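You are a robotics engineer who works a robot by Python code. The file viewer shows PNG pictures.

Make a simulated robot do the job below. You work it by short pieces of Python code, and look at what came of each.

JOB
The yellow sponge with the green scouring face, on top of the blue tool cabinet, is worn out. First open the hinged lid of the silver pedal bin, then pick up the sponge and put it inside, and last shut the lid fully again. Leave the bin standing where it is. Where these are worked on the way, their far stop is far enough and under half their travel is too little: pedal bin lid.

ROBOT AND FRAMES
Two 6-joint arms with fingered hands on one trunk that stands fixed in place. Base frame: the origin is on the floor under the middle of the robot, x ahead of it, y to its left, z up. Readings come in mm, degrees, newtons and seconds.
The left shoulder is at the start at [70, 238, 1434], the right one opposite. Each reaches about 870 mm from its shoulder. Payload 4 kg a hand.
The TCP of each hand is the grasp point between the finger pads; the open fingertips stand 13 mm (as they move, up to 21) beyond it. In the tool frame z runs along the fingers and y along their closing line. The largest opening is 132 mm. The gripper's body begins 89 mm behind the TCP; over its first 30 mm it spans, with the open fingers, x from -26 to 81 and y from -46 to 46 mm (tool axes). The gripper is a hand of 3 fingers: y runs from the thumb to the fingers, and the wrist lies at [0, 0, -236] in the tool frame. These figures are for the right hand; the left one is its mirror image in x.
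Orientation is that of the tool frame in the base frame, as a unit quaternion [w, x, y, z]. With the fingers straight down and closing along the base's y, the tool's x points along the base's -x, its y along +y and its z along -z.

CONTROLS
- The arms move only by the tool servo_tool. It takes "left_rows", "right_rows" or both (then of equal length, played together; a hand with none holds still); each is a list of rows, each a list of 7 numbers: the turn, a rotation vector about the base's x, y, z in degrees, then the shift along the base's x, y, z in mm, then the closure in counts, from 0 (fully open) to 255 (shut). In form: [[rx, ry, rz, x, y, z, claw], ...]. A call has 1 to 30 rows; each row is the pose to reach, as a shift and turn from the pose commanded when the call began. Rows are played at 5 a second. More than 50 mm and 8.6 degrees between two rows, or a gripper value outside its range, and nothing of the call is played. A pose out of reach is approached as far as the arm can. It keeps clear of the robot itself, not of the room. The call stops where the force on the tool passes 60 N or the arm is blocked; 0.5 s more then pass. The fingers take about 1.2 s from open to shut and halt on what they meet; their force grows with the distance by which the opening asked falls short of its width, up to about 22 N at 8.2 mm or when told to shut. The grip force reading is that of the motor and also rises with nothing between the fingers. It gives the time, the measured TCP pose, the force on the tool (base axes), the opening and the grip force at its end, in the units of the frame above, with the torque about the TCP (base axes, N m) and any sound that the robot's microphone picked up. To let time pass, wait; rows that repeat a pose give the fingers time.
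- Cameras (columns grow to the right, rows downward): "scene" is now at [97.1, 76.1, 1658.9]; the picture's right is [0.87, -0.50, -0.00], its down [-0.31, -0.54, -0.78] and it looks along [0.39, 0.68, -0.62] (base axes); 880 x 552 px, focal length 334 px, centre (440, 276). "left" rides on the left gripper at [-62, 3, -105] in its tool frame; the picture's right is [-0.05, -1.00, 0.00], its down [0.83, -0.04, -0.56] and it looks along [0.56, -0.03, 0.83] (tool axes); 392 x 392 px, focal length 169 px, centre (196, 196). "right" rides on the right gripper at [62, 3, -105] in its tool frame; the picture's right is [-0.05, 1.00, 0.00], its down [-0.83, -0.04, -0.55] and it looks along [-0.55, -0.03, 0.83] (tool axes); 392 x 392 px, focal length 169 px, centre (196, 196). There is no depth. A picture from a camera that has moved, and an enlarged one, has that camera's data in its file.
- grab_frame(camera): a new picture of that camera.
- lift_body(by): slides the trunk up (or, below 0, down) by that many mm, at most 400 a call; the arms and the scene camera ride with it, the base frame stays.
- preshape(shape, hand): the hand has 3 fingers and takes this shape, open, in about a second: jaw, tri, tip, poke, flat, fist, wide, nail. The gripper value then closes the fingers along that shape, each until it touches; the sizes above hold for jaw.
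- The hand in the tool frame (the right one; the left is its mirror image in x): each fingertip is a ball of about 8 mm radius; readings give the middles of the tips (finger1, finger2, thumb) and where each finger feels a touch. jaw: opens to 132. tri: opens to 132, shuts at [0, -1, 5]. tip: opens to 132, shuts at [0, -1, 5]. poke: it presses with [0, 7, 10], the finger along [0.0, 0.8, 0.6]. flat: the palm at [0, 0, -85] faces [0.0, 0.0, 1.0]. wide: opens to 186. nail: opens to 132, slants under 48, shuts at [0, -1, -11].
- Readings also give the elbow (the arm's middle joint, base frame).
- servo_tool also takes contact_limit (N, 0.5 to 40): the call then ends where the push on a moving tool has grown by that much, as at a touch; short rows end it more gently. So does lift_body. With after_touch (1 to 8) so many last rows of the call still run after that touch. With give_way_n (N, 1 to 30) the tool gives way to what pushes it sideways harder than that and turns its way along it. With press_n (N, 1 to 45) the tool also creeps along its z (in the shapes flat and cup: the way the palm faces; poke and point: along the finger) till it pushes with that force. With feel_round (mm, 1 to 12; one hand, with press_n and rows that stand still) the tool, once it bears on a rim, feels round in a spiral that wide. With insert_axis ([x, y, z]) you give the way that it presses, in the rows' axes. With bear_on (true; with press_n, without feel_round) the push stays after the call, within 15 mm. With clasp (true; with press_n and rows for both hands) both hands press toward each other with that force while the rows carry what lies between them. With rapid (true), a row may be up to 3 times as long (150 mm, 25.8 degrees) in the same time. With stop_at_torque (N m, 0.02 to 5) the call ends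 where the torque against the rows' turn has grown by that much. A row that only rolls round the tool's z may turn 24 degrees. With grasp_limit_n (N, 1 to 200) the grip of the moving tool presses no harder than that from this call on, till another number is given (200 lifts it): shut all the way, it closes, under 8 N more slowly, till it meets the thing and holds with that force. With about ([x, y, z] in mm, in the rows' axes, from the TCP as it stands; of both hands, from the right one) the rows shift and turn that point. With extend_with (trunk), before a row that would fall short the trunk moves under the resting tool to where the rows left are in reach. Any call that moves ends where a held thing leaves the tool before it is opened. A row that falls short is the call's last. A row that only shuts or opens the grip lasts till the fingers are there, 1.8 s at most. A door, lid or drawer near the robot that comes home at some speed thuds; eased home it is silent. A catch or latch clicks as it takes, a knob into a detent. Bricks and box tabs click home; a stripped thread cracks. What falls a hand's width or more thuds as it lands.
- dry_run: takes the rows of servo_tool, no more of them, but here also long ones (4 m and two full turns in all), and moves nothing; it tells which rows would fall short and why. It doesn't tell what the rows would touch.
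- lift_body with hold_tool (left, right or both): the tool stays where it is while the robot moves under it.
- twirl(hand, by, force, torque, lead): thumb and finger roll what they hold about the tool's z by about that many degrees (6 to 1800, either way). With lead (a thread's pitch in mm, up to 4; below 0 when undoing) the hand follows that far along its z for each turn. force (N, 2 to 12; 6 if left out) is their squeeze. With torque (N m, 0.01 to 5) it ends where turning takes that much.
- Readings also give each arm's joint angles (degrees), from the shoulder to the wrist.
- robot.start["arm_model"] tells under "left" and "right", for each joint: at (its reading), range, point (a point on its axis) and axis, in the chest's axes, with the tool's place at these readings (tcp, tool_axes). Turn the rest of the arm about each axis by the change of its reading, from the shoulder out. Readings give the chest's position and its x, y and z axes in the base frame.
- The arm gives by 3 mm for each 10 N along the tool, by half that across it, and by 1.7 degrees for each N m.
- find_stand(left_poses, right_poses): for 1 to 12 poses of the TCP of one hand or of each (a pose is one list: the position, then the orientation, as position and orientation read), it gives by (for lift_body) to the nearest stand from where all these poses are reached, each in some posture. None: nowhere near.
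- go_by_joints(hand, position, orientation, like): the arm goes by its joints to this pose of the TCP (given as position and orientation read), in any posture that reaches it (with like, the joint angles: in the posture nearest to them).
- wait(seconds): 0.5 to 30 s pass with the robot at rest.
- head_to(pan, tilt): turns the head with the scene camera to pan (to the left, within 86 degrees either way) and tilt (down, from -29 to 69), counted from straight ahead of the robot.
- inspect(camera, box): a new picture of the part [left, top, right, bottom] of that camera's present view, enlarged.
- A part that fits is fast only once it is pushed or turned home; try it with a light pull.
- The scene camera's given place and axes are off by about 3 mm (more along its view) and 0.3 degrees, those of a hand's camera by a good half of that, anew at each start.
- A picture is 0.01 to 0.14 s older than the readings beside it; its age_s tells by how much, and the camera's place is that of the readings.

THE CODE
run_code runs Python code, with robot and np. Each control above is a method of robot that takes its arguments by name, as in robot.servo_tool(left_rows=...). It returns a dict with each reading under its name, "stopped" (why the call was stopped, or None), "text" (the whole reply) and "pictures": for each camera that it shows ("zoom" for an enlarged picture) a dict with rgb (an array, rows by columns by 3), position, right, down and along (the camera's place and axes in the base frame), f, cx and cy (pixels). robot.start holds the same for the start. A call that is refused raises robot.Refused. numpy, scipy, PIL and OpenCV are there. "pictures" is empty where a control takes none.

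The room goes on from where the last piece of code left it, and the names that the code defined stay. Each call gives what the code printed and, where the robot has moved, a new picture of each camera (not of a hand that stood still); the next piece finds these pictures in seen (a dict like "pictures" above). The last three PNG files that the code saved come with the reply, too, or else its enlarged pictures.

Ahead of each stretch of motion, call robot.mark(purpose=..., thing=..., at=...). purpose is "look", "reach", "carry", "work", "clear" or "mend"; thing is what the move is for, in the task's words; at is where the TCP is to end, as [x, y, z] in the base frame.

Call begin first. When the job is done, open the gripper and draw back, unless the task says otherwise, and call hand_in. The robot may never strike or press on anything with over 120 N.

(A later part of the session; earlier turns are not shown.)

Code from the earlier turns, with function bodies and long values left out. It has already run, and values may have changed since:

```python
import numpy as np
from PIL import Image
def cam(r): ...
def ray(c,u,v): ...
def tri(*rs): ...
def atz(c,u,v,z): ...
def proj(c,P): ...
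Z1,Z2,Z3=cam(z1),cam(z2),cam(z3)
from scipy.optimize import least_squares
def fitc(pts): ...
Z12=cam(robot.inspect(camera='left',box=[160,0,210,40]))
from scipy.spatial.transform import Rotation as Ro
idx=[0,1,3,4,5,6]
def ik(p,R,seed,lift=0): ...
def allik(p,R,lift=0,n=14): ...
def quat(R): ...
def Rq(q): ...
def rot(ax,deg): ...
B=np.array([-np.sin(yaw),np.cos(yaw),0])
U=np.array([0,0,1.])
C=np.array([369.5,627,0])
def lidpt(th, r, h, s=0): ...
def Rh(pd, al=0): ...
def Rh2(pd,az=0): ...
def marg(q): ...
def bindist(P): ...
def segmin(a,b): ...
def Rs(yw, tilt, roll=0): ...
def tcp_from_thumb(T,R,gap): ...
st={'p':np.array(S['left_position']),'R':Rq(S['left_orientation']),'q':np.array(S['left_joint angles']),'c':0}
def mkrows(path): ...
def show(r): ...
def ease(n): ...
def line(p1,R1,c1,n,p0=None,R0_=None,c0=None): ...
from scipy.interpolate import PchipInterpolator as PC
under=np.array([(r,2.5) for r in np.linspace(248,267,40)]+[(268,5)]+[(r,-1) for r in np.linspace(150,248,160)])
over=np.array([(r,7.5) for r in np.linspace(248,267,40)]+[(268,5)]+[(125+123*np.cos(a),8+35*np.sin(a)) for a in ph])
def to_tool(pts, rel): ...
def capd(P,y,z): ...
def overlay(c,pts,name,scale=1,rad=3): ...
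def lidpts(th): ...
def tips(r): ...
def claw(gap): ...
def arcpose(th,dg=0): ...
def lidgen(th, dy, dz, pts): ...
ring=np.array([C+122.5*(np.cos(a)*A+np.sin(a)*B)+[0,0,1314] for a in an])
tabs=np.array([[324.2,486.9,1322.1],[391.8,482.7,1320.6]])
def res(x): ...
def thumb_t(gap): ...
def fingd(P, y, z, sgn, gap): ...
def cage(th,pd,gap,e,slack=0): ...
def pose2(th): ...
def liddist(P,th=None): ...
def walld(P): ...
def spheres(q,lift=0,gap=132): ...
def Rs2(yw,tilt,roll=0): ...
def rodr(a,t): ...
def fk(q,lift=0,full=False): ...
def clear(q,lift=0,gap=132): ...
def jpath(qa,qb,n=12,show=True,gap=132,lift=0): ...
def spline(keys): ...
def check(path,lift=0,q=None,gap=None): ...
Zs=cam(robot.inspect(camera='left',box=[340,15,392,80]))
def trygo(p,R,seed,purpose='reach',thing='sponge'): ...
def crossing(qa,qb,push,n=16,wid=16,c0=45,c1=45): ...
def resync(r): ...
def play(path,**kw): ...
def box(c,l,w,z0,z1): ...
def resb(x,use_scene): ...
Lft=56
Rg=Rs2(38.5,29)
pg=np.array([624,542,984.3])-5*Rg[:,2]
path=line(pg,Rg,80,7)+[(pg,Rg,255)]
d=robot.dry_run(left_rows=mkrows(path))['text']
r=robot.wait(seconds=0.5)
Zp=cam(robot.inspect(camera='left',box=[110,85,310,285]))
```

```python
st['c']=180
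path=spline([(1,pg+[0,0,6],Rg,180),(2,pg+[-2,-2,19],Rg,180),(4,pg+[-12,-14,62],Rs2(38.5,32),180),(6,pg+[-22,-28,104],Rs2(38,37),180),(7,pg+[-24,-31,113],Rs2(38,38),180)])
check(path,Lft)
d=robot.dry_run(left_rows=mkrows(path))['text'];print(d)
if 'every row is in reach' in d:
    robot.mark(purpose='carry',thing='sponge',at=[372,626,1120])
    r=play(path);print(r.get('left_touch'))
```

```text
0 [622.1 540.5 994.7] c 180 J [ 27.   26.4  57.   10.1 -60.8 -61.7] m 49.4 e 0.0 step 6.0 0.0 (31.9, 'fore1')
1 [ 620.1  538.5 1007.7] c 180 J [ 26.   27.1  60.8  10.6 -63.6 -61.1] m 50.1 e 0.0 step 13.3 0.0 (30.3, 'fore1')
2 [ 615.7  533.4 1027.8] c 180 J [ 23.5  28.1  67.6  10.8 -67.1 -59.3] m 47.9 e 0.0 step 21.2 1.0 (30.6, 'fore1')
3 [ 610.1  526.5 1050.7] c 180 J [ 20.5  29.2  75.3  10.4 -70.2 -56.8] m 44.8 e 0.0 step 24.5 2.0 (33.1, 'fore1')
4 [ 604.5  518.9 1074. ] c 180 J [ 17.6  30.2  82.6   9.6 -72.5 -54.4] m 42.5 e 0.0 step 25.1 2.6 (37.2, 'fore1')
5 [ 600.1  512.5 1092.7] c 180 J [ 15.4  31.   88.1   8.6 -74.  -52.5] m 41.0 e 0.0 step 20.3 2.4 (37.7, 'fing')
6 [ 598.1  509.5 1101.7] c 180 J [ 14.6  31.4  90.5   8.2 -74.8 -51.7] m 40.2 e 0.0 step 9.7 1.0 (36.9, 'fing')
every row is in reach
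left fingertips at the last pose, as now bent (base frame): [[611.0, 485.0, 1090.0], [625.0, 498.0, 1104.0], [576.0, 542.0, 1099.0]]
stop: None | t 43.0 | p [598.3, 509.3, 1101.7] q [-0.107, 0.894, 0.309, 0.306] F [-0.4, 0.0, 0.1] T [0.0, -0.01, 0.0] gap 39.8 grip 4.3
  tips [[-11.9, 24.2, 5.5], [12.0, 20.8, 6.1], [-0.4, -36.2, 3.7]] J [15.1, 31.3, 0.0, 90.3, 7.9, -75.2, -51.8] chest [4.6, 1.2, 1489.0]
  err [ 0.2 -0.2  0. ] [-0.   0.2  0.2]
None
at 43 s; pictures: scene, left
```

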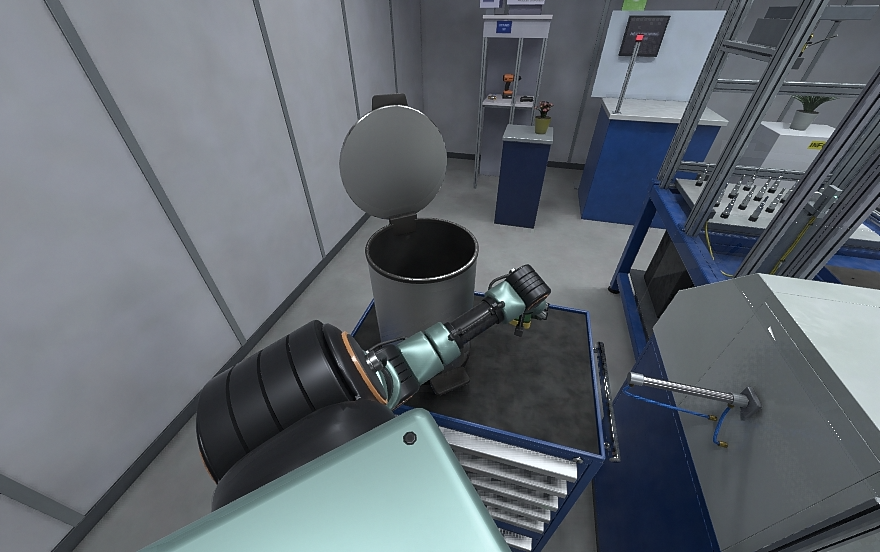

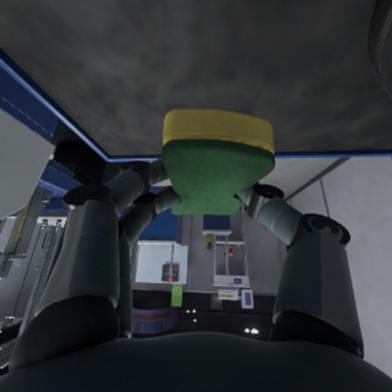

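```python
import json
print(open('pics/026_zoom.json').read()[:600])
cj=json.load(open('pics/026_zoom.json'))
Image.open('pics/026_zoom.png').save('a.png')
```

```text
{"position": [419.7, 500.2, 1583.0], "right": [-0.0, -0.6683, -0.744], "down": [-0.8622, -0.3769, 0.3385], "along": [-0.5066, 0.6414, -0.5761], "f": 331.3, "cx": 7.8, "cy": 364.6, "age_s": 0.052}
at 43 s; pictures: a.png
```

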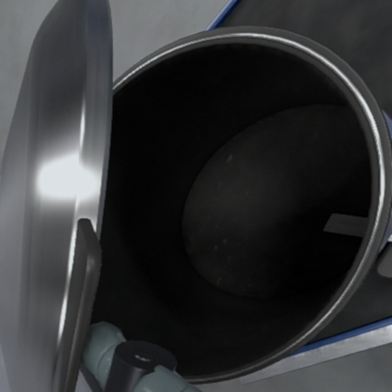

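```python
cj={k:np.array(v) for k,v in cj.items()}
rim=np.array([(226,192),(330,122),(430,92),(500,88),(600,110),(690,190),(738,300),(742,400),(715,530),(640,650),(540,720),(430,750)])/2
flo=np.array([(366,450),(385,360),(450,283),(540,232),(640,208),(400,545),(480,592),(560,595),(640,577)])/2
for z in (1306,1310): print('rim',z,fitc(np.array([atz(cj,u,v,z) for u,v in rim]))[0])
for z in (970,985,1000,1020): print('floor',z,fitc(np.array([atz(cj,u,v,z) for u,v in flo]))[0])
def Rin(wx,wy,p,yaw=0):
    z=np.array([p[0]-wx,p[1]-wy,0.]);z[2]=-np.sqrt(236**2-z@z);z/=236
    y=np.array([np.sin(np.radians(yaw)),-np.cos(np.radians(yaw)),0]);y-=z*(y@z);y/=np.linalg.norm(y)
    return np.c_[np.cross(y,z),y,z]
Lft=55
q=[10,107,0,80,85,-103,-95]
for z,wx in ((1385,418),(1340,425),(1290,428),(1240,428),(1190,422),(1140,412),(1100,400),(1070,392)):
    p=np.array([373,627,z]);R=Rin(wx,625,p);q,e=ik(p,R,q,Lft);print(z,q[idx],round(e,1),clear(q,Lft,125))
```

```text
rim 1306 [368.3 626.7 117.2]
rim 1310 [369.  624.9 115.5]
floor 970 [368.3 630.4 121. ]
floor 985 [369.6 627.2 118. ]
floor 1000 [370.8 624.  115.1]
floor 1020 [372.5 619.8 111.1]
1385 [  -4.9  112.4   77.6  110.2 -100.5 -101.7] 0.0 (37.2, 'fing')
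1340 [  -8.8  109.5   79.1  107.9  -97.3 -100.4] 0.0 (26.4, 'fing')
1290 [-13.9 106.9  80.3 106.2 -92.3 -99.3] 0.0 (19.1, 'fing')
1240 [-21.3 106.3  80.5 106.8 -84.8 -99.1] 0.0 (16.6, 'fing')
1190 [-29.1 106.2  80.6 108.2 -75.6 -99.2] 0.0 (16.8, 'fing')
1140 [ -38.6  107.5   80.   111.9  -64.2 -100.3] 0.0 (17.0, 'fing')
1100 [ -46.8  109.    79.3  116.2  -53.9 -102.1] 0.0 (16.6, 'wrist')
1070 [ -54.7  111.8   77.9  122.7  -45.5 -105.3] 0.0 (17.4, 'fing')
at 43 s; pictures: none, as the robot has not moved
```

```python
_sph=spheres
HELD=True
def spheres(q,lift=0,gap=132):
    o=_sph(q,lift,gap)
    if HELD:
        p,R=fk(q,lift);o.append(('sponge',p+R@[0,-6,5],58))
    return o
pen=np.array([373,627,1390.]);Ren=Rin(418,625,pen);qen,e=ik(pen,Ren,[-5,112,0,78,110,-100,-101],Lft)
qc,e=ik(st['p'],st['R'],st['q'],Lft)
def J(*a): q=np.zeros(7);q[idx]=a;return q
def carry(push,shift=0):
    K=[(0,qc),(1,qc+J(-1,0,3.5,-1,-1,.5)),(5,J(9,30,112,-4,-78,-47)),(9,J(13,30,126,-8,-80,-50)),(12,J(19,40,124,4,-80,-46)),(18+shift,J(12,90,107,56,-76,-47)),(24,J(0,110,85,98,-91,-86)),(27,qen+J(.3,0,.6,-1.2,1.2,1.6)),(28,qen)]
    f=PC([k[0] for k in K],np.array([k[1] for k in K]));o=[];Q=[]
    for i in range(1,29):
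        q=f(i);p,R,P=fk(q,Lft,True);u=P[3]-P[5];u/=np.linalg.norm(u)
        o.append((p+u*push*np.exp(-((q[1]-90)/12)**2),R,180));Q.append(q)
    return o,Q
path,Q=carry(3)
pp,pR=st['p'],st['R']
for (p,R,c),q in zip(path,Q):
    print(p,'z',R[:,2]*10,q[idx],round(np.linalg.norm(p-pp),1),round(np.degrees(Ro.from_matrix(R@pR.T).magnitude()),1),clear(q,Lft,40));pp,pR=p,R
down=[(np.array([373,627,1250.]),Rin(428,625,[373,627]),180),(np.array([373,627,1105.]),Rin(402,625,[373,627]),180)]
for push in (0,1.5,3,4.5):
    print(push,robot.dry_run(left_rows=mkrows(carry(push)[0]+down))['text'].split('\n')[0])
```

```text
[ 596.9  501.4 1115.1] z [ 5.1  3.9 -7.7] [ 13.6  31.4  94.1   7.2 -75.9 -51.2] 15.8 1.8 (39.1, 'fing')
[ 595.7  492.9 1132.4] z [ 5.4  4.1 -7.4] [ 12.3  31.2  98.3   5.  -76.6 -50.2] 19.3 2.9 (41.6, 'fing')
[ 593.3  484.  1152.7] z [ 5.8  4.3 -6.9] [ 10.8  30.7 103.    1.7 -77.1 -48.8] 22.2 3.7 (43.4, 'fing')
[ 591.   475.  1176.6] z [ 6.2  4.6 -6.4] [  9.5  30.2 107.7  -1.7 -77.5 -47.5] 25.7 4.0 (46.0, 'fing')
[ 590.3  465.7 1203.8] z [ 6.6  4.7 -5.9] [  9.  30. 112.  -4. -78. -47.] 28.8 3.9 (50.3, 'fing')
[ 591.6  454.5 1238.7] z [ 7.1  4.7 -5.3] [  9.4  30.  116.4  -5.5 -78.6 -47.5] 36.7 4.4 (57.6, 'fing')
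[ 592.   442.1 1279.2] z [ 7.6  4.7 -4.6] [ 10.3  30.  121.   -6.7 -79.3 -48.5] 42.4 5.0 (65.2, 'fing')
[ 591.3  432.  1315.3] z [ 7.9  4.7 -3.9] [ 11.6  30.  124.5  -7.7 -79.8 -49.5] 37.4 4.3 (72.1, 'fing')
[ 592.5  427.9 1337.4] z [ 8.1  4.6 -3.5] [ 13.  30. 126.  -8. -80. -50.] 22.6 2.5 (80.3, 'fing')
[ 598.7  430.  1355.9] z [ 8.3  4.5 -3.3] [ 15.2  31.6 125.7  -6.1 -80.  -49. ] 19.6 2.0 (83.6, 'fore1')
[ 605.6  435.7 1377. ] z [ 8.4  4.3 -3.2] [ 17.7  35.4 125.   -1.4 -80.  -47. ] 23.0 2.0 (66.0, 'fore1')
[ 608.3  444.2 1385.7] z [ 8.5  4.1 -3.4] [ 19.  40. 124.   4. -80. -46.] 12.4 1.7 (49.5, 'fore1')
[ 606.5  460.1 1381.8] z [ 8.4  4.  -3.8] [ 18.7  46.2 122.5  10.4 -79.7 -46. ] 16.5 4.1 (35.1, 'fore1')
[ 600.2  487.  1377.6] z [ 8.1  4.  -4.4] [ 17.8  54.9 120.1  18.7 -79.  -46.1] 28.0 5.5 (32.1, 'fore1')
[ 588.1  520.6 1376.6] z [ 7.6  4.1 -5.1] [ 16.6  64.8 117.1  28.1 -78.  -46.3] 35.7 6.2 (52.5, 'fore1')
[ 571.   554.8 1380.6] z [ 6.9  4.3 -5.8] [ 15.1  74.8 113.8  38.  -77.  -46.5] 38.4 6.1 (54.0, 'sponge')
[ 551.1  583.5 1387.2] z [ 6.2  4.5 -6.4] [ 13.5  83.6 110.3  47.5 -76.3 -46.7] 35.6 5.7 (40.0, 'sponge')
[ 533.8  602.5 1390.5] z [ 5.5  4.5 -7.1] [ 12.  90. 107.  56. -76. -47.] 25.9 5.4 (30.8, 'sponge')
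[ 516.6  616.5 1388. ] z [ 4.7  4.3 -7.7] [ 10.3  94.6 103.5  63.8 -76.7 -49.4] 22.4 5.9 (20.2, 'sponge')
[ 495.5  629.5 1384.9] z [ 3.7  4.1 -8.3] [  8.4  98.8  99.7  71.6 -78.7 -55. ] 24.9 7.3 (12.4, 'sponge')
[ 472.6  639.2 1382.8] z [ 2.6  3.8 -8.9] [  6.2 102.5  95.7  79.2 -81.5 -62.7] 25.0 8.3 (10.4, 'sponge')
[ 450.   644.4 1382.5] z [ 1.6  3.3 -9.3] [  4.  105.6  91.8  86.3 -84.7 -71.2] 23.1 8.6 (15.2, 'sponge')
[ 430.   645.3 1383.7] z [ 0.7  2.7 -9.6] [  1.9 108.2  88.2  92.6 -88.  -79.4] 20.0 8.1 (25.0, 'sponge')
[ 414.2  643.  1385.1] z [-0.1  2.1 -9.8] [  0. 110.  85.  98. -91. -86.] 16.1 6.8 (30.4, 'fing')
[ 399.7  639.3 1386.6] z [-0.7  1.4 -9.9] [ -1.9 111.5  82.1 102.8 -94.  -91.7] 15.0 6.3 (31.0, 'fing')
[ 386.2  634.7 1388.7] z [-1.3  0.8 -9.9] [ -3.7 112.6  79.4 106.9 -97.2 -96.9] 14.4 6.0 (32.9, 'fing')
[ 377.2  630.1 1389.8] z [-1.7  0.3 -9.8] [  -4.7  113.1   77.8  109.6  -99.5 -100.5] 10.1 4.3 (35.6, 'fing')
[ 372.9  627.  1390. ] z [-1.9  0.1 -9.8] [  -5.   113.1   77.2  110.8 -100.7 -102.1] 5.3 2.2 (37.7, 'fing')
0 left hand would fall short: row 23, 24, 25, 26, 27, 28, 29 (row 23: joint 5 at its end (1 is at the shoulder); short by 12.0 mm and 6.0 degrees; another posture of the arm reaches the last pose; with extend_with the robot looks for a place from which the rows are in reach)
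1.5 left hand would fall short: row 23, 24, 25, 26, 27, 28, 29 (row 23: joint 5 at its end (1 is at the shoulder); short by 12.0 mm and 6.0 degrees; another posture of the arm reaches the last pose; with extend_with the robot looks for a place from which the rows are in reach)
3 every row is in reach
4.5 every row is in reach
at 43 s; pictures: scene
```

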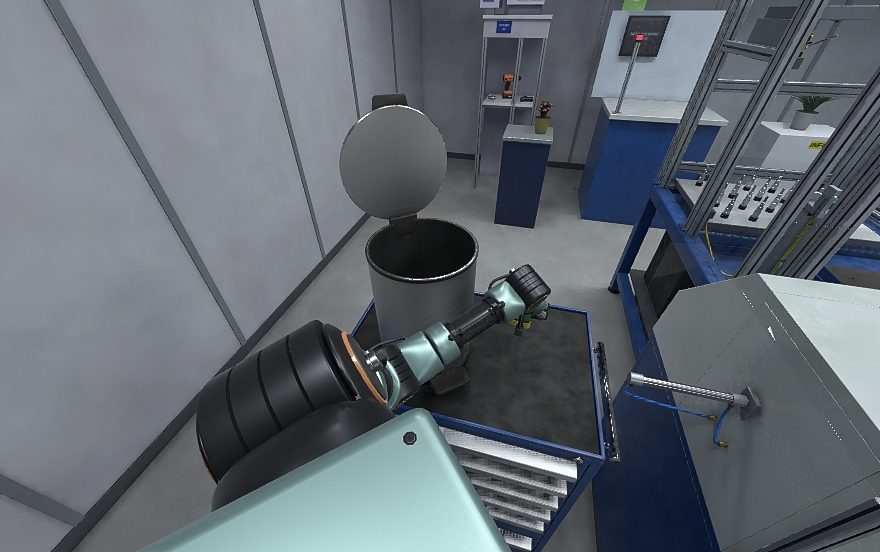

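```python
pen=np.array([373,627,1385.]);Ren=Rin(418,625,pen);qen,e=ik(pen,Ren,qen,Lft)
def carry(push):
    K=[(0,qc),(1,qc+J(-1,0,3.5,-1,-1,.5)),(5,J(9,30,112,-4,-78,-47)),(9,J(15,30,125,-6,-81,-50)),(12,J(21,42,123,6,-81,-47)),(18,J(15,90,106,56,-77,-48)),(25,J(1.5,110,84,97,-92,-85)),(29,qen+J(.5,0,.5,-1,1,1.4)),(30,qen)]
    f=PC([k[0] for k in K],np.array([k[1] for k in K]));o=[];Q=[]
    for i in range(1,31):
        q=f(i);p,R,P=fk(q,Lft,True);u=P[3]-P[5];u/=np.linalg.norm(u)
        o.append((p+u*push*np.exp(-((q[1]-90)/12)**2),R,180));Q.append(q)
    return o,Q
path,Q=carry(3.7)
pp,pR=st['p'],st['R'];mx=0
for (p,R,c),q in zip(path,Q):
    a=np.degrees(Ro.from_matrix(R@pR.T).magnitude());mx=max(mx,a)
    print(p,round(np.linalg.norm(p-pp),1),round(a,1),clear(q,Lft,40));pp,pR=p,R
d=robot.dry_run(left_rows=mkrows(path))['text'];print(d)
if 'every row is in reach' in d and mx<8.5 and min(clear(q,Lft,40)[0] for q in Q)>18:
    robot.mark(purpose='carry',thing='sponge',at=[373,627,1105])
    r=play(path)
```

```text
[ 596.9  501.4 1115.1] 15.8 1.8 (39.1, 'fing')
[ 595.8  493.2 1132.9] 19.6 3.0 (41.5, 'fing')
[ 593.5  484.8 1153.9] 22.8 3.9 (43.2, 'fing')
[ 591.1  475.8 1178.1] 25.9 4.1 (45.7, 'fing')
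[ 590.3  465.7 1203.8] 27.7 3.6 (50.3, 'fing')
[ 592.4  453.6 1237.2] 35.6 4.0 (58.7, 'fing')
[ 594.7  440.8 1278.2] 43.0 4.6 (67.9, 'fing')
[ 596.   430.7 1316.3] 39.4 4.2 (76.2, 'fing')
[ 598.6  426.7 1341.6] 25.8 2.7 (86.1, 'fing')
[ 604.4  430.8 1363.1] 22.6 1.9 (78.3, 'fore1')
[ 609.3  441.1 1386.6] 26.2 1.4 (58.6, 'fore1')
[ 610.   454.  1397.9] 17.2 1.7 (42.8, 'fore1')
[ 606.8  472.7 1396.7] 19.0 4.0 (33.3, 'fore1')
[ 599.5  500.7 1395.1] 29.0 5.2 (36.8, 'fore1')
[ 586.8  533.9 1396.4] 35.5 5.7 (62.1, 'fore1')
[ 569.4  566.6 1401.8] 37.5 5.6 (64.7, 'sponge')
[ 549.8  593.6 1409. ] 34.2 5.2 (56.2, 'sponge')
[ 533.4  611.2 1412.5] 24.3 4.9 (50.6, 'sponge')
[ 518.   624.3 1410.4] 20.3 5.2 (42.5, 'sponge')
[ 499.7  636.9 1407.3] 22.5 6.1 (35.5, 'sponge')
[ 479.6  647.2 1404.4] 22.8 6.9 (31.8, 'sponge')
[ 459.2  653.8 1402.2] 21.5 7.3 (30.9, 'sponge')
[ 440.3  656.5 1400.7] 19.2 7.3 (26.3, 'fing')
[ 424.1  655.6 1399.1] 16.3 6.8 (23.9, 'fing')
[ 411.6  651.6 1396.6] 13.3 5.9 (24.4, 'fing')
[ 401.2  646.  1393.3] 12.3 5.4 (26.6, 'fing')
[ 391.5  639.8 1390.4] 11.9 5.3 (29.6, 'fing')
[ 383.2  633.9 1388.1] 10.4 4.7 (33.0, 'fing')
[ 377.   629.5 1386.2] 7.9 3.4 (35.7, 'fing')
[ 372.9  627.  1385. ] 5.0 2.0 (37.4, 'fing')
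every row is in reach
left fingertips at the last pose, as now bent (base frame): [[360.0, 604.0, 1382.0], [384.0, 607.0, 1377.0], [373.0, 664.0, 1381.0]]
stop: None | t 50.0 | p [374.2, 627.7, 1384.9] q [-0.005, 0.995, 0.001, -0.096] F [-0.6, -0.3, 0.7] T [-0.01, 0.0, 0.01] gap 40.0 grip 2.2
  tips [[-12.5, 23.3, 6.0], [12.0, 20.8, 6.1], [-0.6, -36.8, 4.9]] J [-5.2, 112.8, 0.0, 77.4, 110.6, -100.3, -101.7] chest [4.5, 2.5, 1486.5]
  err [ 1.3  0.7 -0.1] [0.1 0.  0.2]
at 50 s; pictures: scene, left
```

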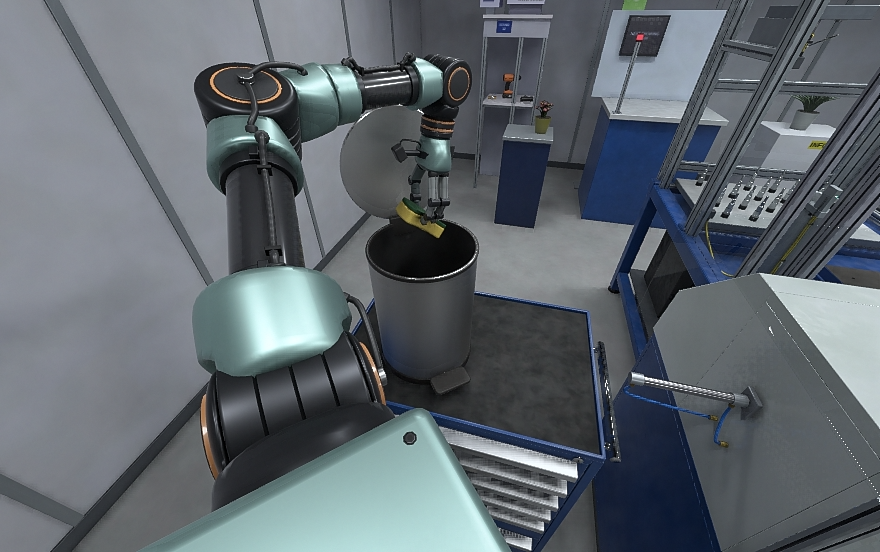

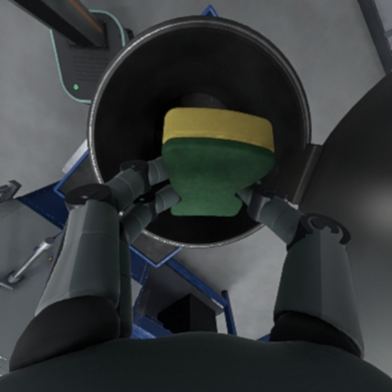

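```python
WX=PC([1095,1140,1190,1240,1290,1340,1385],[399,412,422,428,428,425,418])
def inbin(z,c): 
    p=np.array([372.5,626.5,z]);return (p,Rin(float(WX(z)),625,p),c)
path=[inbin(1385-(1385-1100)*t,180) for t in ease(12)]
path.append(inbin(1100,85))
check(path,53)
d=robot.dry_run(left_rows=mkrows(path))['text'];print(d)
if 'every row is in reach' in d:
    robot.mark(purpose='carry',thing='sponge',at=[372.5,626.5,1100])
    r=play(path,verbose=True)
```

```text
0 [ 372.5  626.5 1372.6] c 180 J [  -6.   111.8   77.9  109.9 -100.  -101.4] m 15.0 e 0.0 step 12.4 0.7 (36.9, 'fing')
1 [ 372.5  626.5 1354.5] c 180 J [  -7.6  110.6   78.6  109.   -98.7 -100.9] m 16.3 e 0.0 step 18.0 0.7 (35.6, 'fing')
2 [ 372.5  626.5 1331.5] c 180 J [  -9.5  109.1   79.3  107.8  -96.9 -100.2] m 18.1 e 0.0 step 23.1 0.6 (33.9, 'fing')
3 [ 372.5  626.5 1304.2] c 180 J [-12.2 107.7  80.  106.8 -94.2 -99.6] m 20.8 e 0.0 step 27.2 0.5 (25.5, 'fing')
4 [ 372.5  626.5 1274.1] c 180 J [-15.6 106.3  80.5 106.1 -90.7 -99.1] m 24.3 e 0.0 step 30.1 0.1 (16.3, 'fing')
5 [ 372.5  626.5 1242.5] c 180 J [-20.5 106.2  80.5 106.7 -85.7 -99.1] m 29.3 e 0.0 step 31.6 0.0 (16.3, 'fing')
6 [ 372.5  626.5 1210.9] c 180 J [-25.4 106.1  80.6 107.5 -80.2 -99.1] m 34.8 e 0.0 step 31.6 0.7 (16.3, 'fing')
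7 [ 372.5  626.5 1180.8] c 180 J [-30.2 106.1  80.6 108.5 -74.3 -99.3] m 35.8 e 0.0 step 30.1 1.2 (16.5, 'fing')
8 [ 372.5  626.5 1153.5] c 180 J [-35.2 106.7  80.3 110.3 -68.2 -99.8] m 30.8 e 0.0 step 27.2 1.3 (16.6, 'fing')
9 [ 372.5  626.5 1130.5] c 180 J [ -39.9  107.6   80.   112.4  -62.5 -100.6] m 26.1 e 0.0 step 23.1 1.4 (16.7, 'fing')
10 [ 372.5  626.5 1112.4] c 180 J [ -43.7  108.3   79.7  114.4  -57.9 -101.4] m 22.3 e 0.0 step 18.0 1.3 (16.3, 'wrist')
11 [ 372.5  626.5 1100. ] c 180 J [ -46.3  108.9   79.4  116.   -54.5 -102.1] m 19.7 e 0.0 step 12.4 1.0 (15.9, 'wrist')
12 [ 372.5  626.5 1100. ] c 85 J [ -46.3  108.9   79.4  116.   -54.5 -102.1] m 19.7 e 0.0 step 0.0 0.0 (15.9, 'wrist')
every row is in reach
left fingertips at the last pose, as now bent (base frame): [[360.0, 603.0, 1095.0], [384.0, 606.0, 1093.0], [372.0, 664.0, 1095.0]]
clock: 53.5
left_position: [373.7, 627.8, 1099.6]
left_orientation: [-0.005, 0.998, -0.001, -0.059]
left_force: [0.2, 0.2, 0.5]
left_torque: [0.01, 0.0, -0.01]
left_finger_gap: 87.8
left_grip_force: 0.1
left_shape: jaw
left_fingertips: [[-12.1, 52.1, 4.9], [12.2, 52.3, 5.3], [-0.2, -53.8, 3.9]]
left_joint angles: [-46.7, 109.2, 0.0, 79.4, 116.0, -54.0, -101.9]
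left_elbow: [166.1, 542.0, 1537.4]
right_position: [657.3, -237.1, 1214.0]
right_orientation: [0.0, 0.0, 1.0, 0.0]
right_force: [-0.6, 0.1, 0.8]
right_torque: [-0.01, 0.0, -0.04]
right_finger_gap: 131.5
right_grip_force: 0.1
right_shape: jaw
right_fingertips: [[12.8, 73.4, 4.7], [-12.8, 74.9, 4.8], [-0.4, -74.8, 3.8]]
right_joint angles: [57.8, 0.0, 0.0, 58.3, 0.0, -116.0, -90.1]
right_elbow: [354.7, -238.4, 1342.3]
left joints allow a turn about the tool's z of: [70.0, -270.0]
trunk travel left (down, up): [-935.0, 5.0]
chest position: [4.6, 2.5, 1486.5]
chest axes: [[1.0, 0.0, -0.003], [0.0, 1.0, -0.0013], [0.003, 0.0013, 1.0]]
head pan, tilt: [60.1, 38.3]
  err [ 1.2  1.3 -0.4] [ 0.2 -0.1 -0.1]
at 54 s; pictures: scene, left
```

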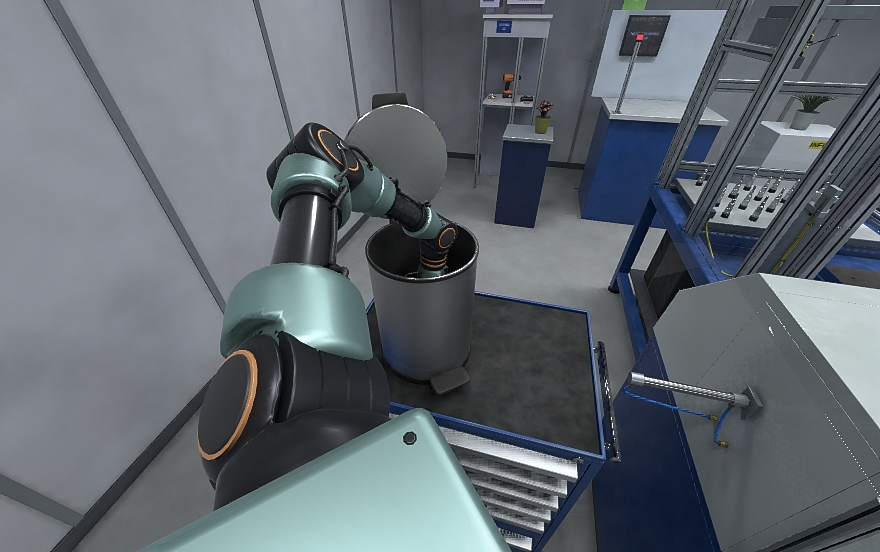

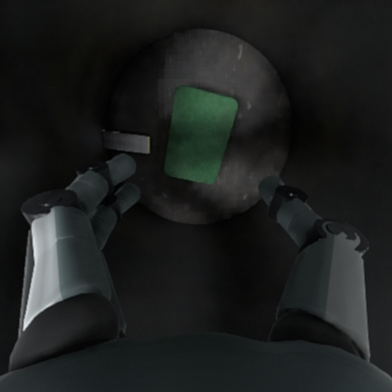

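```python
HELD=False;Lft=53
FL=rot(U,180)
def cage2(th,pd,gap,dep,slack=0):
    # lower (front) tips at depth dep from the tab's edge, just touching the underside
    rel=th-pd;Pu=to_tool(under,rel);Po=to_tool(over,rel);c,s=np.cos(np.radians(rel)),np.sin(np.radians(rel))
    for h in np.arange(-60,10,.2):
        y,z=-dep*s+h*c,dep*c+h*s
        if fingd(Pu,y,z,-1,gap)<=slack: break
    fy=y+gap+17.5;R=Rh2(pd);T=lidpt(th,268,5)+R@np.array([0,y,z])
    p=T+R@np.array([0,gap/2+8.3,-5.2])
    return p,R@FL,dict(rel=rel,top_depth=-fy*s+z*c,top_clear=fingd(Po,fy,z,1,gap),low=T)
SC3=np.array([(0,38,52,8),(5,38,51,8.5),(15,38,46,11),(30,40,38,14),(45,45,32,17),(60,51,30,22),(75,56,30,28),(85,58,30,33),(94,58,31,38)],float)
q=np.array([-8,131,0,50,101,-88,-129.])
for th,pd,gap,dep in SC3[::-1]:
    p,R,i=cage2(th,pd,gap,dep);q,er=ik(p,R,q,Lft)
    print(th,p,q[idx],'m',round(marg(q),1),round(er,1),{k:np.round(v,1).tolist() for k,v in i.items()})
pc,Rc,_=cage2(93.3,58,31,38,5)
ups=[inbin(z,85) for z in (1112,1135,1168,1208,1252,1297,1342)]
keys=[(i+1,*u) for i,u in enumerate(ups)]
keys+=[(8,np.array([373,627,1387.]),Rin(417,622,[373,627]),85),(10,np.array([374,634,1475.]),rot([0,1,0],7)@Rh2(80)@FL,85),(12,np.array([375,657,1552.]),rot([0,1,0],3)@Rh2(69)@FL,85),
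 (14,np.array([376,700,1592.]),Rh2(61)@FL,85),(16,pc-38*Rc[:,2],Rc,85),(18,pc-12*Rc[:,2],Rc,100),(19,pc-3*Rc[:,2],Rc,115),(20,pc,Rc,125)]
path=spline(keys)
check(path,Lft)
for p,R,c in path[9:]:
    g=132*(1-c/255);T=p+R@[0,-g/2-9,5];F=p+R@[0,g/2+9,5];print(T,round(liddist(T,93.3)-8),F,round(liddist(F,93.3)-8),round(liddist(p+R@[0,-72,-35],93.3)-12))
print(robot.dry_run(left_rows=mkrows(path))['text'])
```

```text
94.0 [ 381.2  775.8 1558.1] [  -0.9  124.    61.6   93.3  -88.2 -121.7] m 23.0 0.0 {'rel': 36.0, 'top_depth': 9.5, 'top_clear': 11.3, 'low': [379.8, 758.5, 1541.1]}
85.0 [ 378.3  739.  1561.1] [   5.5  123.3   71.5   90.6  -92.6 -115.2] m 22.4 0.0 {'rel': 27.0, 'top_depth': 11.4, 'top_clear': 12.1, 'low': [377.0, 722.1, 1544.3]}
75.0 [ 375.   697.2 1557.8] [  12.1  121.7   83.9   86.7  -97.2 -106.6] m 17.8 0.0 {'rel': 19.0, 'top_depth': 12.5, 'top_clear': 13.3, 'low': [373.7, 680.8, 1540.4]}
60.0 [ 370.2  635.8 1538.1] [  18.4  118.5  102.3   81.4 -103.6  -92.8] m 11.4 0.0 {'rel': 9.0, 'top_depth': 14.6, 'top_clear': 13.6, 'low': [369.0, 621.1, 1519.4]}
45.0 [ 366.   582.1 1503.3] [  17.9  117.1  118.1   78.  -107.   -78. ] m 8.0 0.0 {'rel': 0.0, 'top_depth': 17.0, 'top_clear': 14.8, 'low': [364.9, 568.6, 1482.4]}
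30.0 [ 362.9  542.6 1456.5] [  10.3  120.4  129.6   76.8 -104.8  -62.4] m 10.2 0.0 {'rel': -10.0, 'top_depth': 23.6, 'top_clear': 17.6, 'low': [361.8, 529.0, 1432.3]}
15.0 [ 360.9  517.8 1400. ] [ -1.3 125.6 136.   75.3 -98.6 -47.5] m 8.0 0.0 {'rel': -23.0, 'top_depth': 35.8, 'top_clear': 17.1, 'low': [359.7, 502.7, 1372.1]}
5.0 [ 360.3  510.1 1357.9] [-10.  127.3 137.7  72.4 -94.7 -39.2] m 6.3 0.0 {'rel': -33.0, 'top_depth': 45.8, 'top_clear': 12.9, 'low': [359.0, 493.4, 1328.0]}
0.0 [ 360.2  509.4 1335.6] [-14.7 127.4 137.9  70.  -93.2 -35.5] m 6.1 0.0 {'rel': -38.0, 'top_depth': 50.8, 'top_clear': 8.9, 'low': [358.9, 492.4, 1305.4]}
0 [ 372.5  626.5 1112. ] c 85 J [ -43.7  108.4   79.7  114.5  -57.8 -101.4] m 22.3 e 0.0 step 12.0 0.9 (16.3, 'wrist')
1 [ 372.5  626.5 1135. ] c 85 J [ -39.   107.4   80.1  112.   -63.7 -100.4] m 27.0 e 0.0 step 23.0 1.6 (16.7, 'fing')
2 [ 372.5  626.5 1168. ] c 85 J [-32.5 106.4  80.5 109.3 -71.5 -99.5] m 33.5 e 0.0 step 33.0 1.8 (16.5, 'fing')
3 [ 372.5  626.5 1208. ] c 85 J [-25.8 106.   80.6 107.5 -79.7 -99.1] m 35.3 e 0.0 step 40.0 1.7 (16.4, 'fing')
4 [ 372.5  626.5 1252. ] c 85 J [-18.8 106.1  80.6 106.3 -87.4 -99. ] m 27.6 e 0.0 step 44.0 0.8 (16.3, 'fing')
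5 [ 372.5  626.5 1297. ] c 85 J [-13.  107.3  80.1 106.6 -93.4 -99.5] m 21.6 e 0.0 step 45.0 0.0 (21.7, 'fing')
6 [ 372.5  626.5 1342. ] c 85 J [  -8.6  109.8   79.   108.3  -97.8 -100.5] m 17.2 e 0.0 step 45.0 0.8 (34.7, 'fing')
7 [ 373.  627. 1387.] c 85 J [  -4.1  112.4   78.2  109.5 -100.8 -101.3] m 14.2 e 0.0 step 45.0 2.2 (38.1, 'fing')
8 [ 373.5  629.4 1431.9] c 85 J [  -0.6  116.3   78.4  109.5 -102.1 -103.9] m 12.9 e 0.0 step 44.9 4.7 (41.6, 'fing')
9 [ 374.  634. 1475.] c 85 J [   2.3  120.4   78.9  108.5 -102.1 -106.7] m 12.9 e 0.0 step 43.4 6.1 (44.6, 'fing')
10 [ 374.5  643.1 1517.2] c 85 J [   4.   124.8   78.   107.3 -101.1 -108.3] m 13.9 e 0.0 step 43.2 6.0 (44.6, 'fing')
11 [ 375.  657. 1552.] c 85 J [   5.   127.9   76.6  105.1  -99.6 -110.1] m 15.4 e 0.0 step 37.5 6.0 (40.1, 'fing')
12 [ 375.4  676.6 1578.6] c 85 J [   5.5  129.5   74.2  102.4  -97.6 -112.3] m 17.4 e 0.0 step 33.0 5.1 (29.5, 'fing')
13 [ 376.  700. 1592.] c 85 J [   5.   129.6   71.3   99.4  -95.5 -114.8] m 17.4 e 0.0 step 27.0 3.6 (22.3, 'fing')
14 [ 377.5  727.  1591.7] c 85 J [   3.   128.7   67.4   97.   -93.2 -117.8] m 18.3 e 0.0 step 27.0 2.0 (16.6, 'fing')
15 [ 379.   748.  1590.7] c 85 J [   0.6  128.3   63.3   96.5  -91.1 -120.7] m 18.7 e 0.0 step 21.1 1.0 (20.6, 'fing')
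16 [ 379.7  756.1 1581.6] c 90 J [   0.2  127.    62.8   95.5  -90.4 -121. ] m 20.0 e 0.0 step 12.3 0.0 (16.3, 'fing')
17 [ 380.1  761.7 1568.6] c 100 J [   0.7  125.2   63.8   93.7  -89.8 -120.3] m 21.8 e 0.0 step 14.1 0.0 (10.5, 'fing')
18 [ 380.5  766.5 1561. ] c 115 J [   0.7  124.1   63.9   92.7  -89.4 -120.3] m 22.9 e 0.0 step 9.0 0.0 (5.0, 'fing')
19 [ 380.6  768.1 1558.5] c 125 J [   0.7  123.7   63.9   92.4  -89.2 -120.3] m 23.3 e 0.0 step 3.0 0.0 (1.0, 'fing')
[ 378.7  686.9 1478.7] 65 [ 368.3  582.8 1461.5] 169 51
[ 379.4  695.3 1526.1] 59 [ 368.9  593.5 1498.6] 160 50
[ 379.8  708.1 1566.1] 49 [ 370.   609.5 1528.6] 146 53
[ 379.7  726.4 1596.9] 38 [ 371.3  631.1 1551.2] 125 64
[ 379.8  748.6 1613.3] 32 [ 372.6  656.2 1561.9] 101 70
[ 381.2  774.8 1614.7] 29 [ 374.2  684.3 1560. ] 73 68
[ 382.8  795.4 1614.5] 34 [ 375.7  705.8 1558.4] 51 70
[ 383.3  802.5 1604.7] 30 [ 376.4  715.  1549.9] 41 63
[ 383.6  805.9 1590.4] 25 [ 377.   722.8 1538.4] 33 53
[ 383.7  807.4 1580.7] 17 [ 377.7  730.9 1532.8] 25 49
[ 383.6  806.8 1576.8] 13 [ 378.   734.6 1531.6] 21 48
every row is in reach
left fingertips at the last pose, as now bent (base frame): [[366.0, 728.0, 1527.0], [390.0, 726.0, 1527.0], [385.0, 816.0, 1584.0]]
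at 54 s; pictures: scene
```

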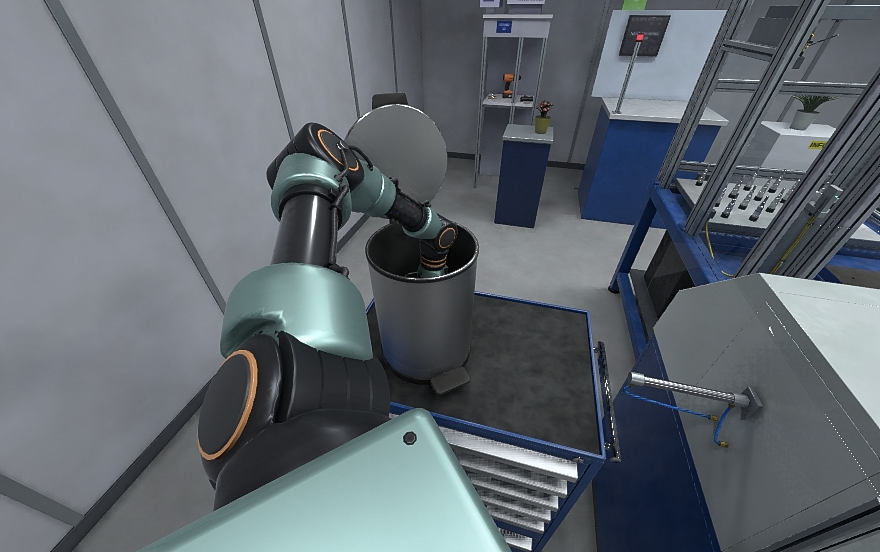

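```python
robot.mark(purpose='reach',thing='pedal bin lid',at=[float(x) for x in pc])
r=play(path);print(r.get('left_touch'))
Za=cam(robot.inspect(camera='left',box=[110,100,290,280]))
overlay(Za,lidpts(93.3)+tips(r),'a.png',2)
```

```text
stop: None | t 58.0 | p [381.0, 768.5, 1558.5] q [-0.276, 0.96, -0.04, 0.011] F [0.4, 0.2, -0.1] T [0.02, 0.0, 0.01] gap 70.0 grip 4.6
  tips [[-12.3, 42.0, 5.3], [12.3, 42.1, 4.2], [0.6, -44.9, 3.8]] J [1.2, 123.5, 0.0, 64.4, 92.0, -89.2, -120.1] chest [4.3, 2.3, 1486.5]
  err [0.4 0.4 0. ] [ 0.1  0.  -0.3]
None
at 58 s; pictures: scene, left, a.png
```

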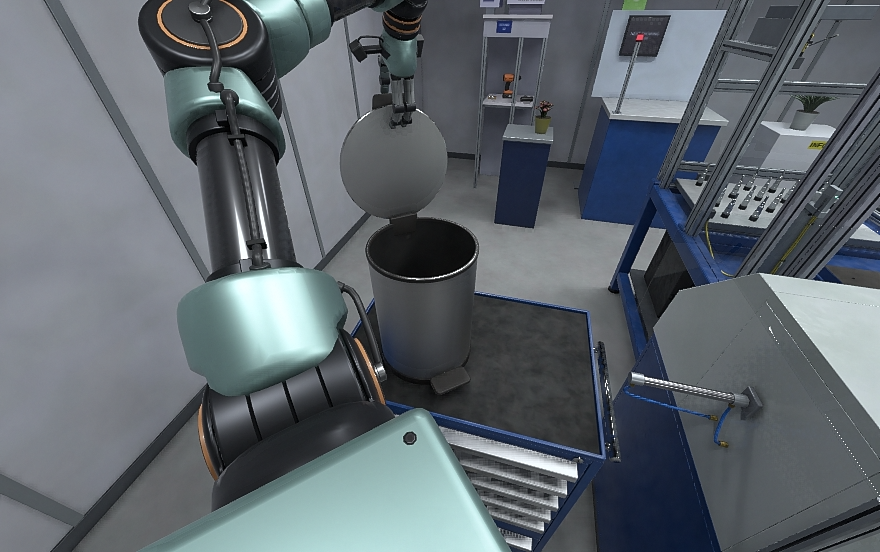

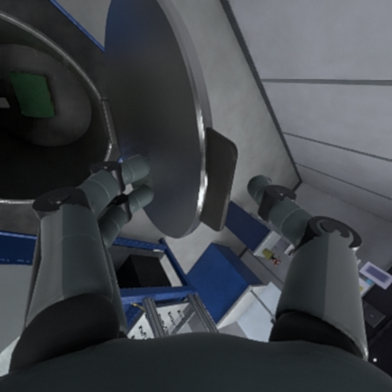

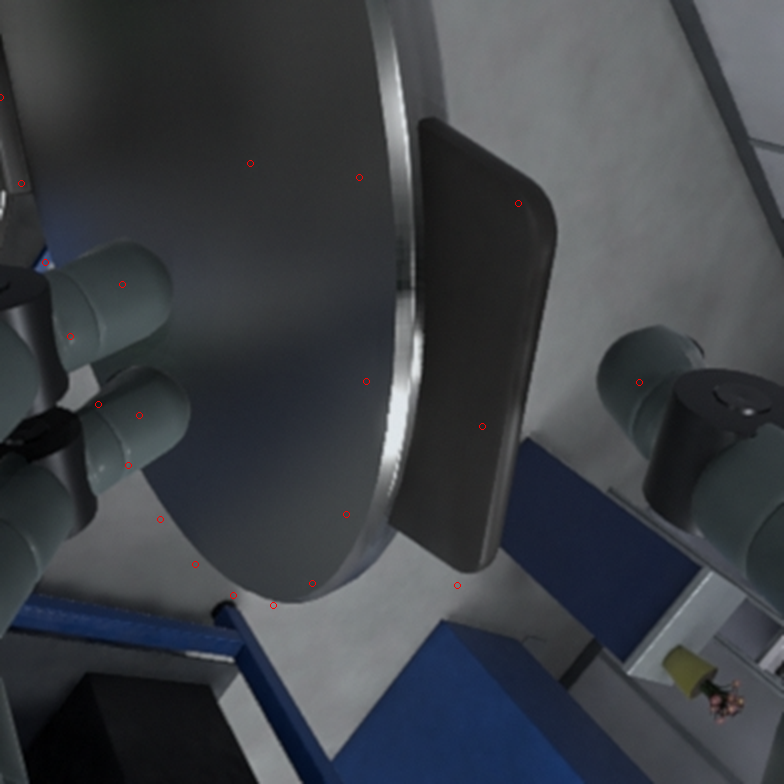

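```python
H=C+126*B+[0,0,1312]
s3=PC(SC3[:,0],SC3[:,1:])
def closepose(th,slack=0):
    pd,gap,dep=s3(th);p,R,i=cage2(th,pd,gap,dep,slack)
    return (p,R,float(np.interp(gap,[30,31,42.1,52,70],[198,197,170,152,121])))
path=[(st['p'],st['R'],170),(st['p']+[0,0,-.5],st['R'],197)]
path+=[closepose(t) for t in (91.3,90,87.5,83.5,78.5,73,67,61,55,49,43,37,31,25.5,20.5,16,12,8.7,6,4,2.5,1.4,.6,0)]
check(path,Lft)
d=robot.dry_run(left_rows=mkrows(path))['text'];print(d)
if 'every row is in reach' in d:
    robot.mark(purpose='work',thing='pedal bin lid',at=[float(x) for x in path[-1][0]])
    r=play(path,verbose=True)
    Za=cam(robot.inspect(camera='left',box=[110,90,290,270]))
    overlay(Za,lidpts(0)+tips(r),'a.png',2)
    Zb=cam(robot.inspect(camera='scene',box=[350,195,500,300]))
    overlay(Zb,list(ring[::20])+list(tabs)+tips(r),'b.png')
```

```text
0 [ 380.6  768.1 1558.5] c 170 J [   0.7  123.7   63.9   92.4  -89.2 -120.3] m 23.3 e 0.0 step 0.0 0.0 (-6.9, 'fing')
1 [ 380.6  768.1 1558. ] c 197 J [   0.8  123.7   64.    92.3  -89.2 -120.2] m 23.3 e 0.0 step 0.5 0.0 (-11.5, 'fing')
2 [ 380.4  765.9 1560.6] c 197 J [   0.9  124.    64.2   92.6  -89.4 -120.1] m 23.0 e 0.0 step 3.4 0.0 (-9.8, 'fing')
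3 [ 380.   760.6 1561.1] c 198 J [   1.8  123.9   65.6   92.2  -90.1 -119.2] m 23.1 e 0.0 step 5.4 0.0 (-15.2, 'fing')
4 [ 379.2  750.3 1561.8] c 198 J [   3.6  123.7   68.4   91.5  -91.3 -117.3] m 23.3 e 0.0 step 10.3 0.0 (-20.0, 'fing')
5 [ 377.9  733.8 1562. ] c 198 J [   6.2  123.4   72.7   90.5  -93.2 -114.4] m 21.8 e 0.0 step 16.5 0.1 (-3.9, 'fing')
6 [ 376.3  712.9 1560.8] c 198 J [   9.7  122.6   79.1   88.4  -95.5 -110. ] m 19.5 e 0.0 step 21.0 1.0 (15.0, 'fing')
7 [ 374.4  689.8 1557.2] c 198 J [  13.   121.5   86.1   86.1  -97.9 -105.1] m 17.1 e 0.0 step 23.4 1.5 (37.3, 'fing')
8 [ 372.5  665.  1550.4] c 198 J [  16.   120.2   93.6   83.8 -100.6  -99.6] m 14.4 e 0.0 step 25.8 1.9 (62.0, 'fing')
9 [ 370.6  640.8 1541. ] c 198 J [  18.1  118.9  100.8   81.8 -103.   -94. ] m 12.0 e 0.0 step 26.1 2.2 (83.8, 'fing')
10 [ 368.8  617.6 1529. ] c 198 J [  19.   117.8  107.7   80.1 -105.1  -88.2] m 9.9 e 0.0 step 26.1 2.3 (106.4, 'fing')
11 [ 367.1  596.2 1514.9] c 196 J [  18.8  117.2  114.1   78.7 -106.5  -82.3] m 8.5 e 0.0 step 25.8 2.5 (127.8, 'fing')
12 [ 365.6  576.9 1498.6] c 193 J [  17.4  117.2  119.7   77.7 -107.1  -76.3] m 7.9 e 0.0 step 25.3 2.3 (139.0, 'fing')
13 [ 364.2  560.  1480.4] c 188 J [  14.7  118.1  124.7   77.  -106.7  -70. ] m 8.3 e 0.0 step 24.8 2.3 (119.1, 'fing')
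14 [ 363.1  545.7 1460.9] c 181 J [  11.2  119.8  128.8   76.6 -105.3  -63.7] m 9.7 e 0.0 step 24.2 1.8 (100.4, 'fing')
15 [ 362.2  534.7 1442. ] c 175 J [   7.4  121.7  131.8   76.4 -103.4  -58.2] m 11.6 e 0.0 step 21.9 1.1 (83.8, 'fing')
16 [ 361.6  526.1 1423. ] c 168 J [   3.5  123.5  134.    76.  -101.3  -53.1] m 10.0 e 0.0 step 20.9 0.8 (63.2, 'fing')
17 [ 361.1  520.  1405.1] c 164 J [ -0.2 124.9 135.6  75.3 -99.4 -48.8] m 8.4 e 0.0 step 18.9 0.4 (44.3, 'fing')
18 [ 360.7  515.7 1388.6] c 160 J [ -3.5 125.7 136.6  74.4 -97.8 -45.4] m 7.4 e 0.0 step 17.0 0.0 (27.4, 'fing')
19 [ 360.5  513.  1374.8] c 157 J [ -6.3 126.3 137.2  73.5 -96.6 -42.6] m 6.8 e 0.0 step 14.1 0.0 (13.7, 'fing')
20 [ 360.4  511.5 1363.3] c 154 J [ -8.7 126.6 137.5  72.5 -95.6 -40.4] m 6.5 e 0.0 step 11.7 0.0 (3.1, 'fing')
21 [ 360.4  510.8 1354.5] c 153 J [-10.5 126.7 137.7  71.7 -95.  -38.9] m 6.3 e 0.0 step 8.8 0.0 (-3.8, 'fing')
22 [ 360.3  510.5 1347.8] c 153 J [-11.9 126.8 137.8  71.  -94.5 -37.8] m 6.2 e 0.0 step 6.7 0.0 (-7.3, 'fing')
23 [ 360.3  510.4 1342.9] c 152 J [-12.9 126.8 137.8  70.4 -94.2 -37. ] m 6.2 e 0.0 step 4.9 0.0 (-8.0, 'fing')
24 [ 360.3  510.3 1339.3] c 152 J [-13.7 126.8 137.8  70.  -94.  -36.4] m 6.2 e 0.0 step 3.6 0.0 (-8.0, 'fing')
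25 [ 360.3  510.4 1336.6] c 152 J [-14.3 126.7 137.8  69.7 -93.8 -36. ] m 6.2 e 0.0 step 2.7 0.0 (-8.0, 'fing')
every row is in reach
left fingertips at the last pose, as now bent (base frame): [[347.0, 490.0, 1300.0], [371.0, 488.0, 1301.0], [363.0, 542.0, 1370.0]]
clock: 65.5
left_position: [359.6, 511.0, 1337.9]
left_orientation: [-0.439, 0.898, -0.036, 0.017]
left_force: [0.6, 0.5, -0.8]
left_torque: [0.04, 0.03, 0.02]
left_finger_gap: 52.8
left_grip_force: 0.0
left_shape: jaw
left_fingertips: [[-12.7, 34.5, 5.2], [11.9, 34.7, 5.1], [-0.7, -34.6, 3.7]]
left_touch: [[-11.9, 29.6, -2.4], [12.3, 31.6, -2.1], -]
left_joint angles: [-14.3, 126.5, 0.0, 137.9, 69.2, -94.0, -35.8]
left_elbow: [144.5, 494.1, 1664.4]
right_position: [657.3, -237.3, 1214.0]
right_orientation: [0.0, 0.0, 1.0, 0.0]
right_force: [0.3, -0.1, -0.5]
right_torque: [0.0, 0.01, 0.03]
right_finger_gap: 131.5
right_grip_force: 0.1
right_shape: jaw
right_fingertips: [[12.8, 73.4, 4.7], [-12.8, 74.9, 4.8], [-0.4, -74.8, 3.8]]
right_joint angles: [57.8, 0.0, 0.0, 58.3, -0.1, -116.0, -90.0]
right_elbow: [354.7, -238.4, 1342.3]
left joints allow a turn about the tool's z of: [130.0, -200.0]
trunk travel left (down, up): [-935.0, 5.0]
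chest position: [5.5, 1.4, 1486.8]
chest axes: [[1.0, 0.0, -0.0029], [0.0, 1.0, -0.0009], [0.0029, 0.0009, 1.0]]
head pan, tilt: [60.1, 38.3]
  err [-0.7  0.6  1.3] [ 0.1  0.1 -0.1]
at 66 s; pictures: scene, left, a.png, b.png
```

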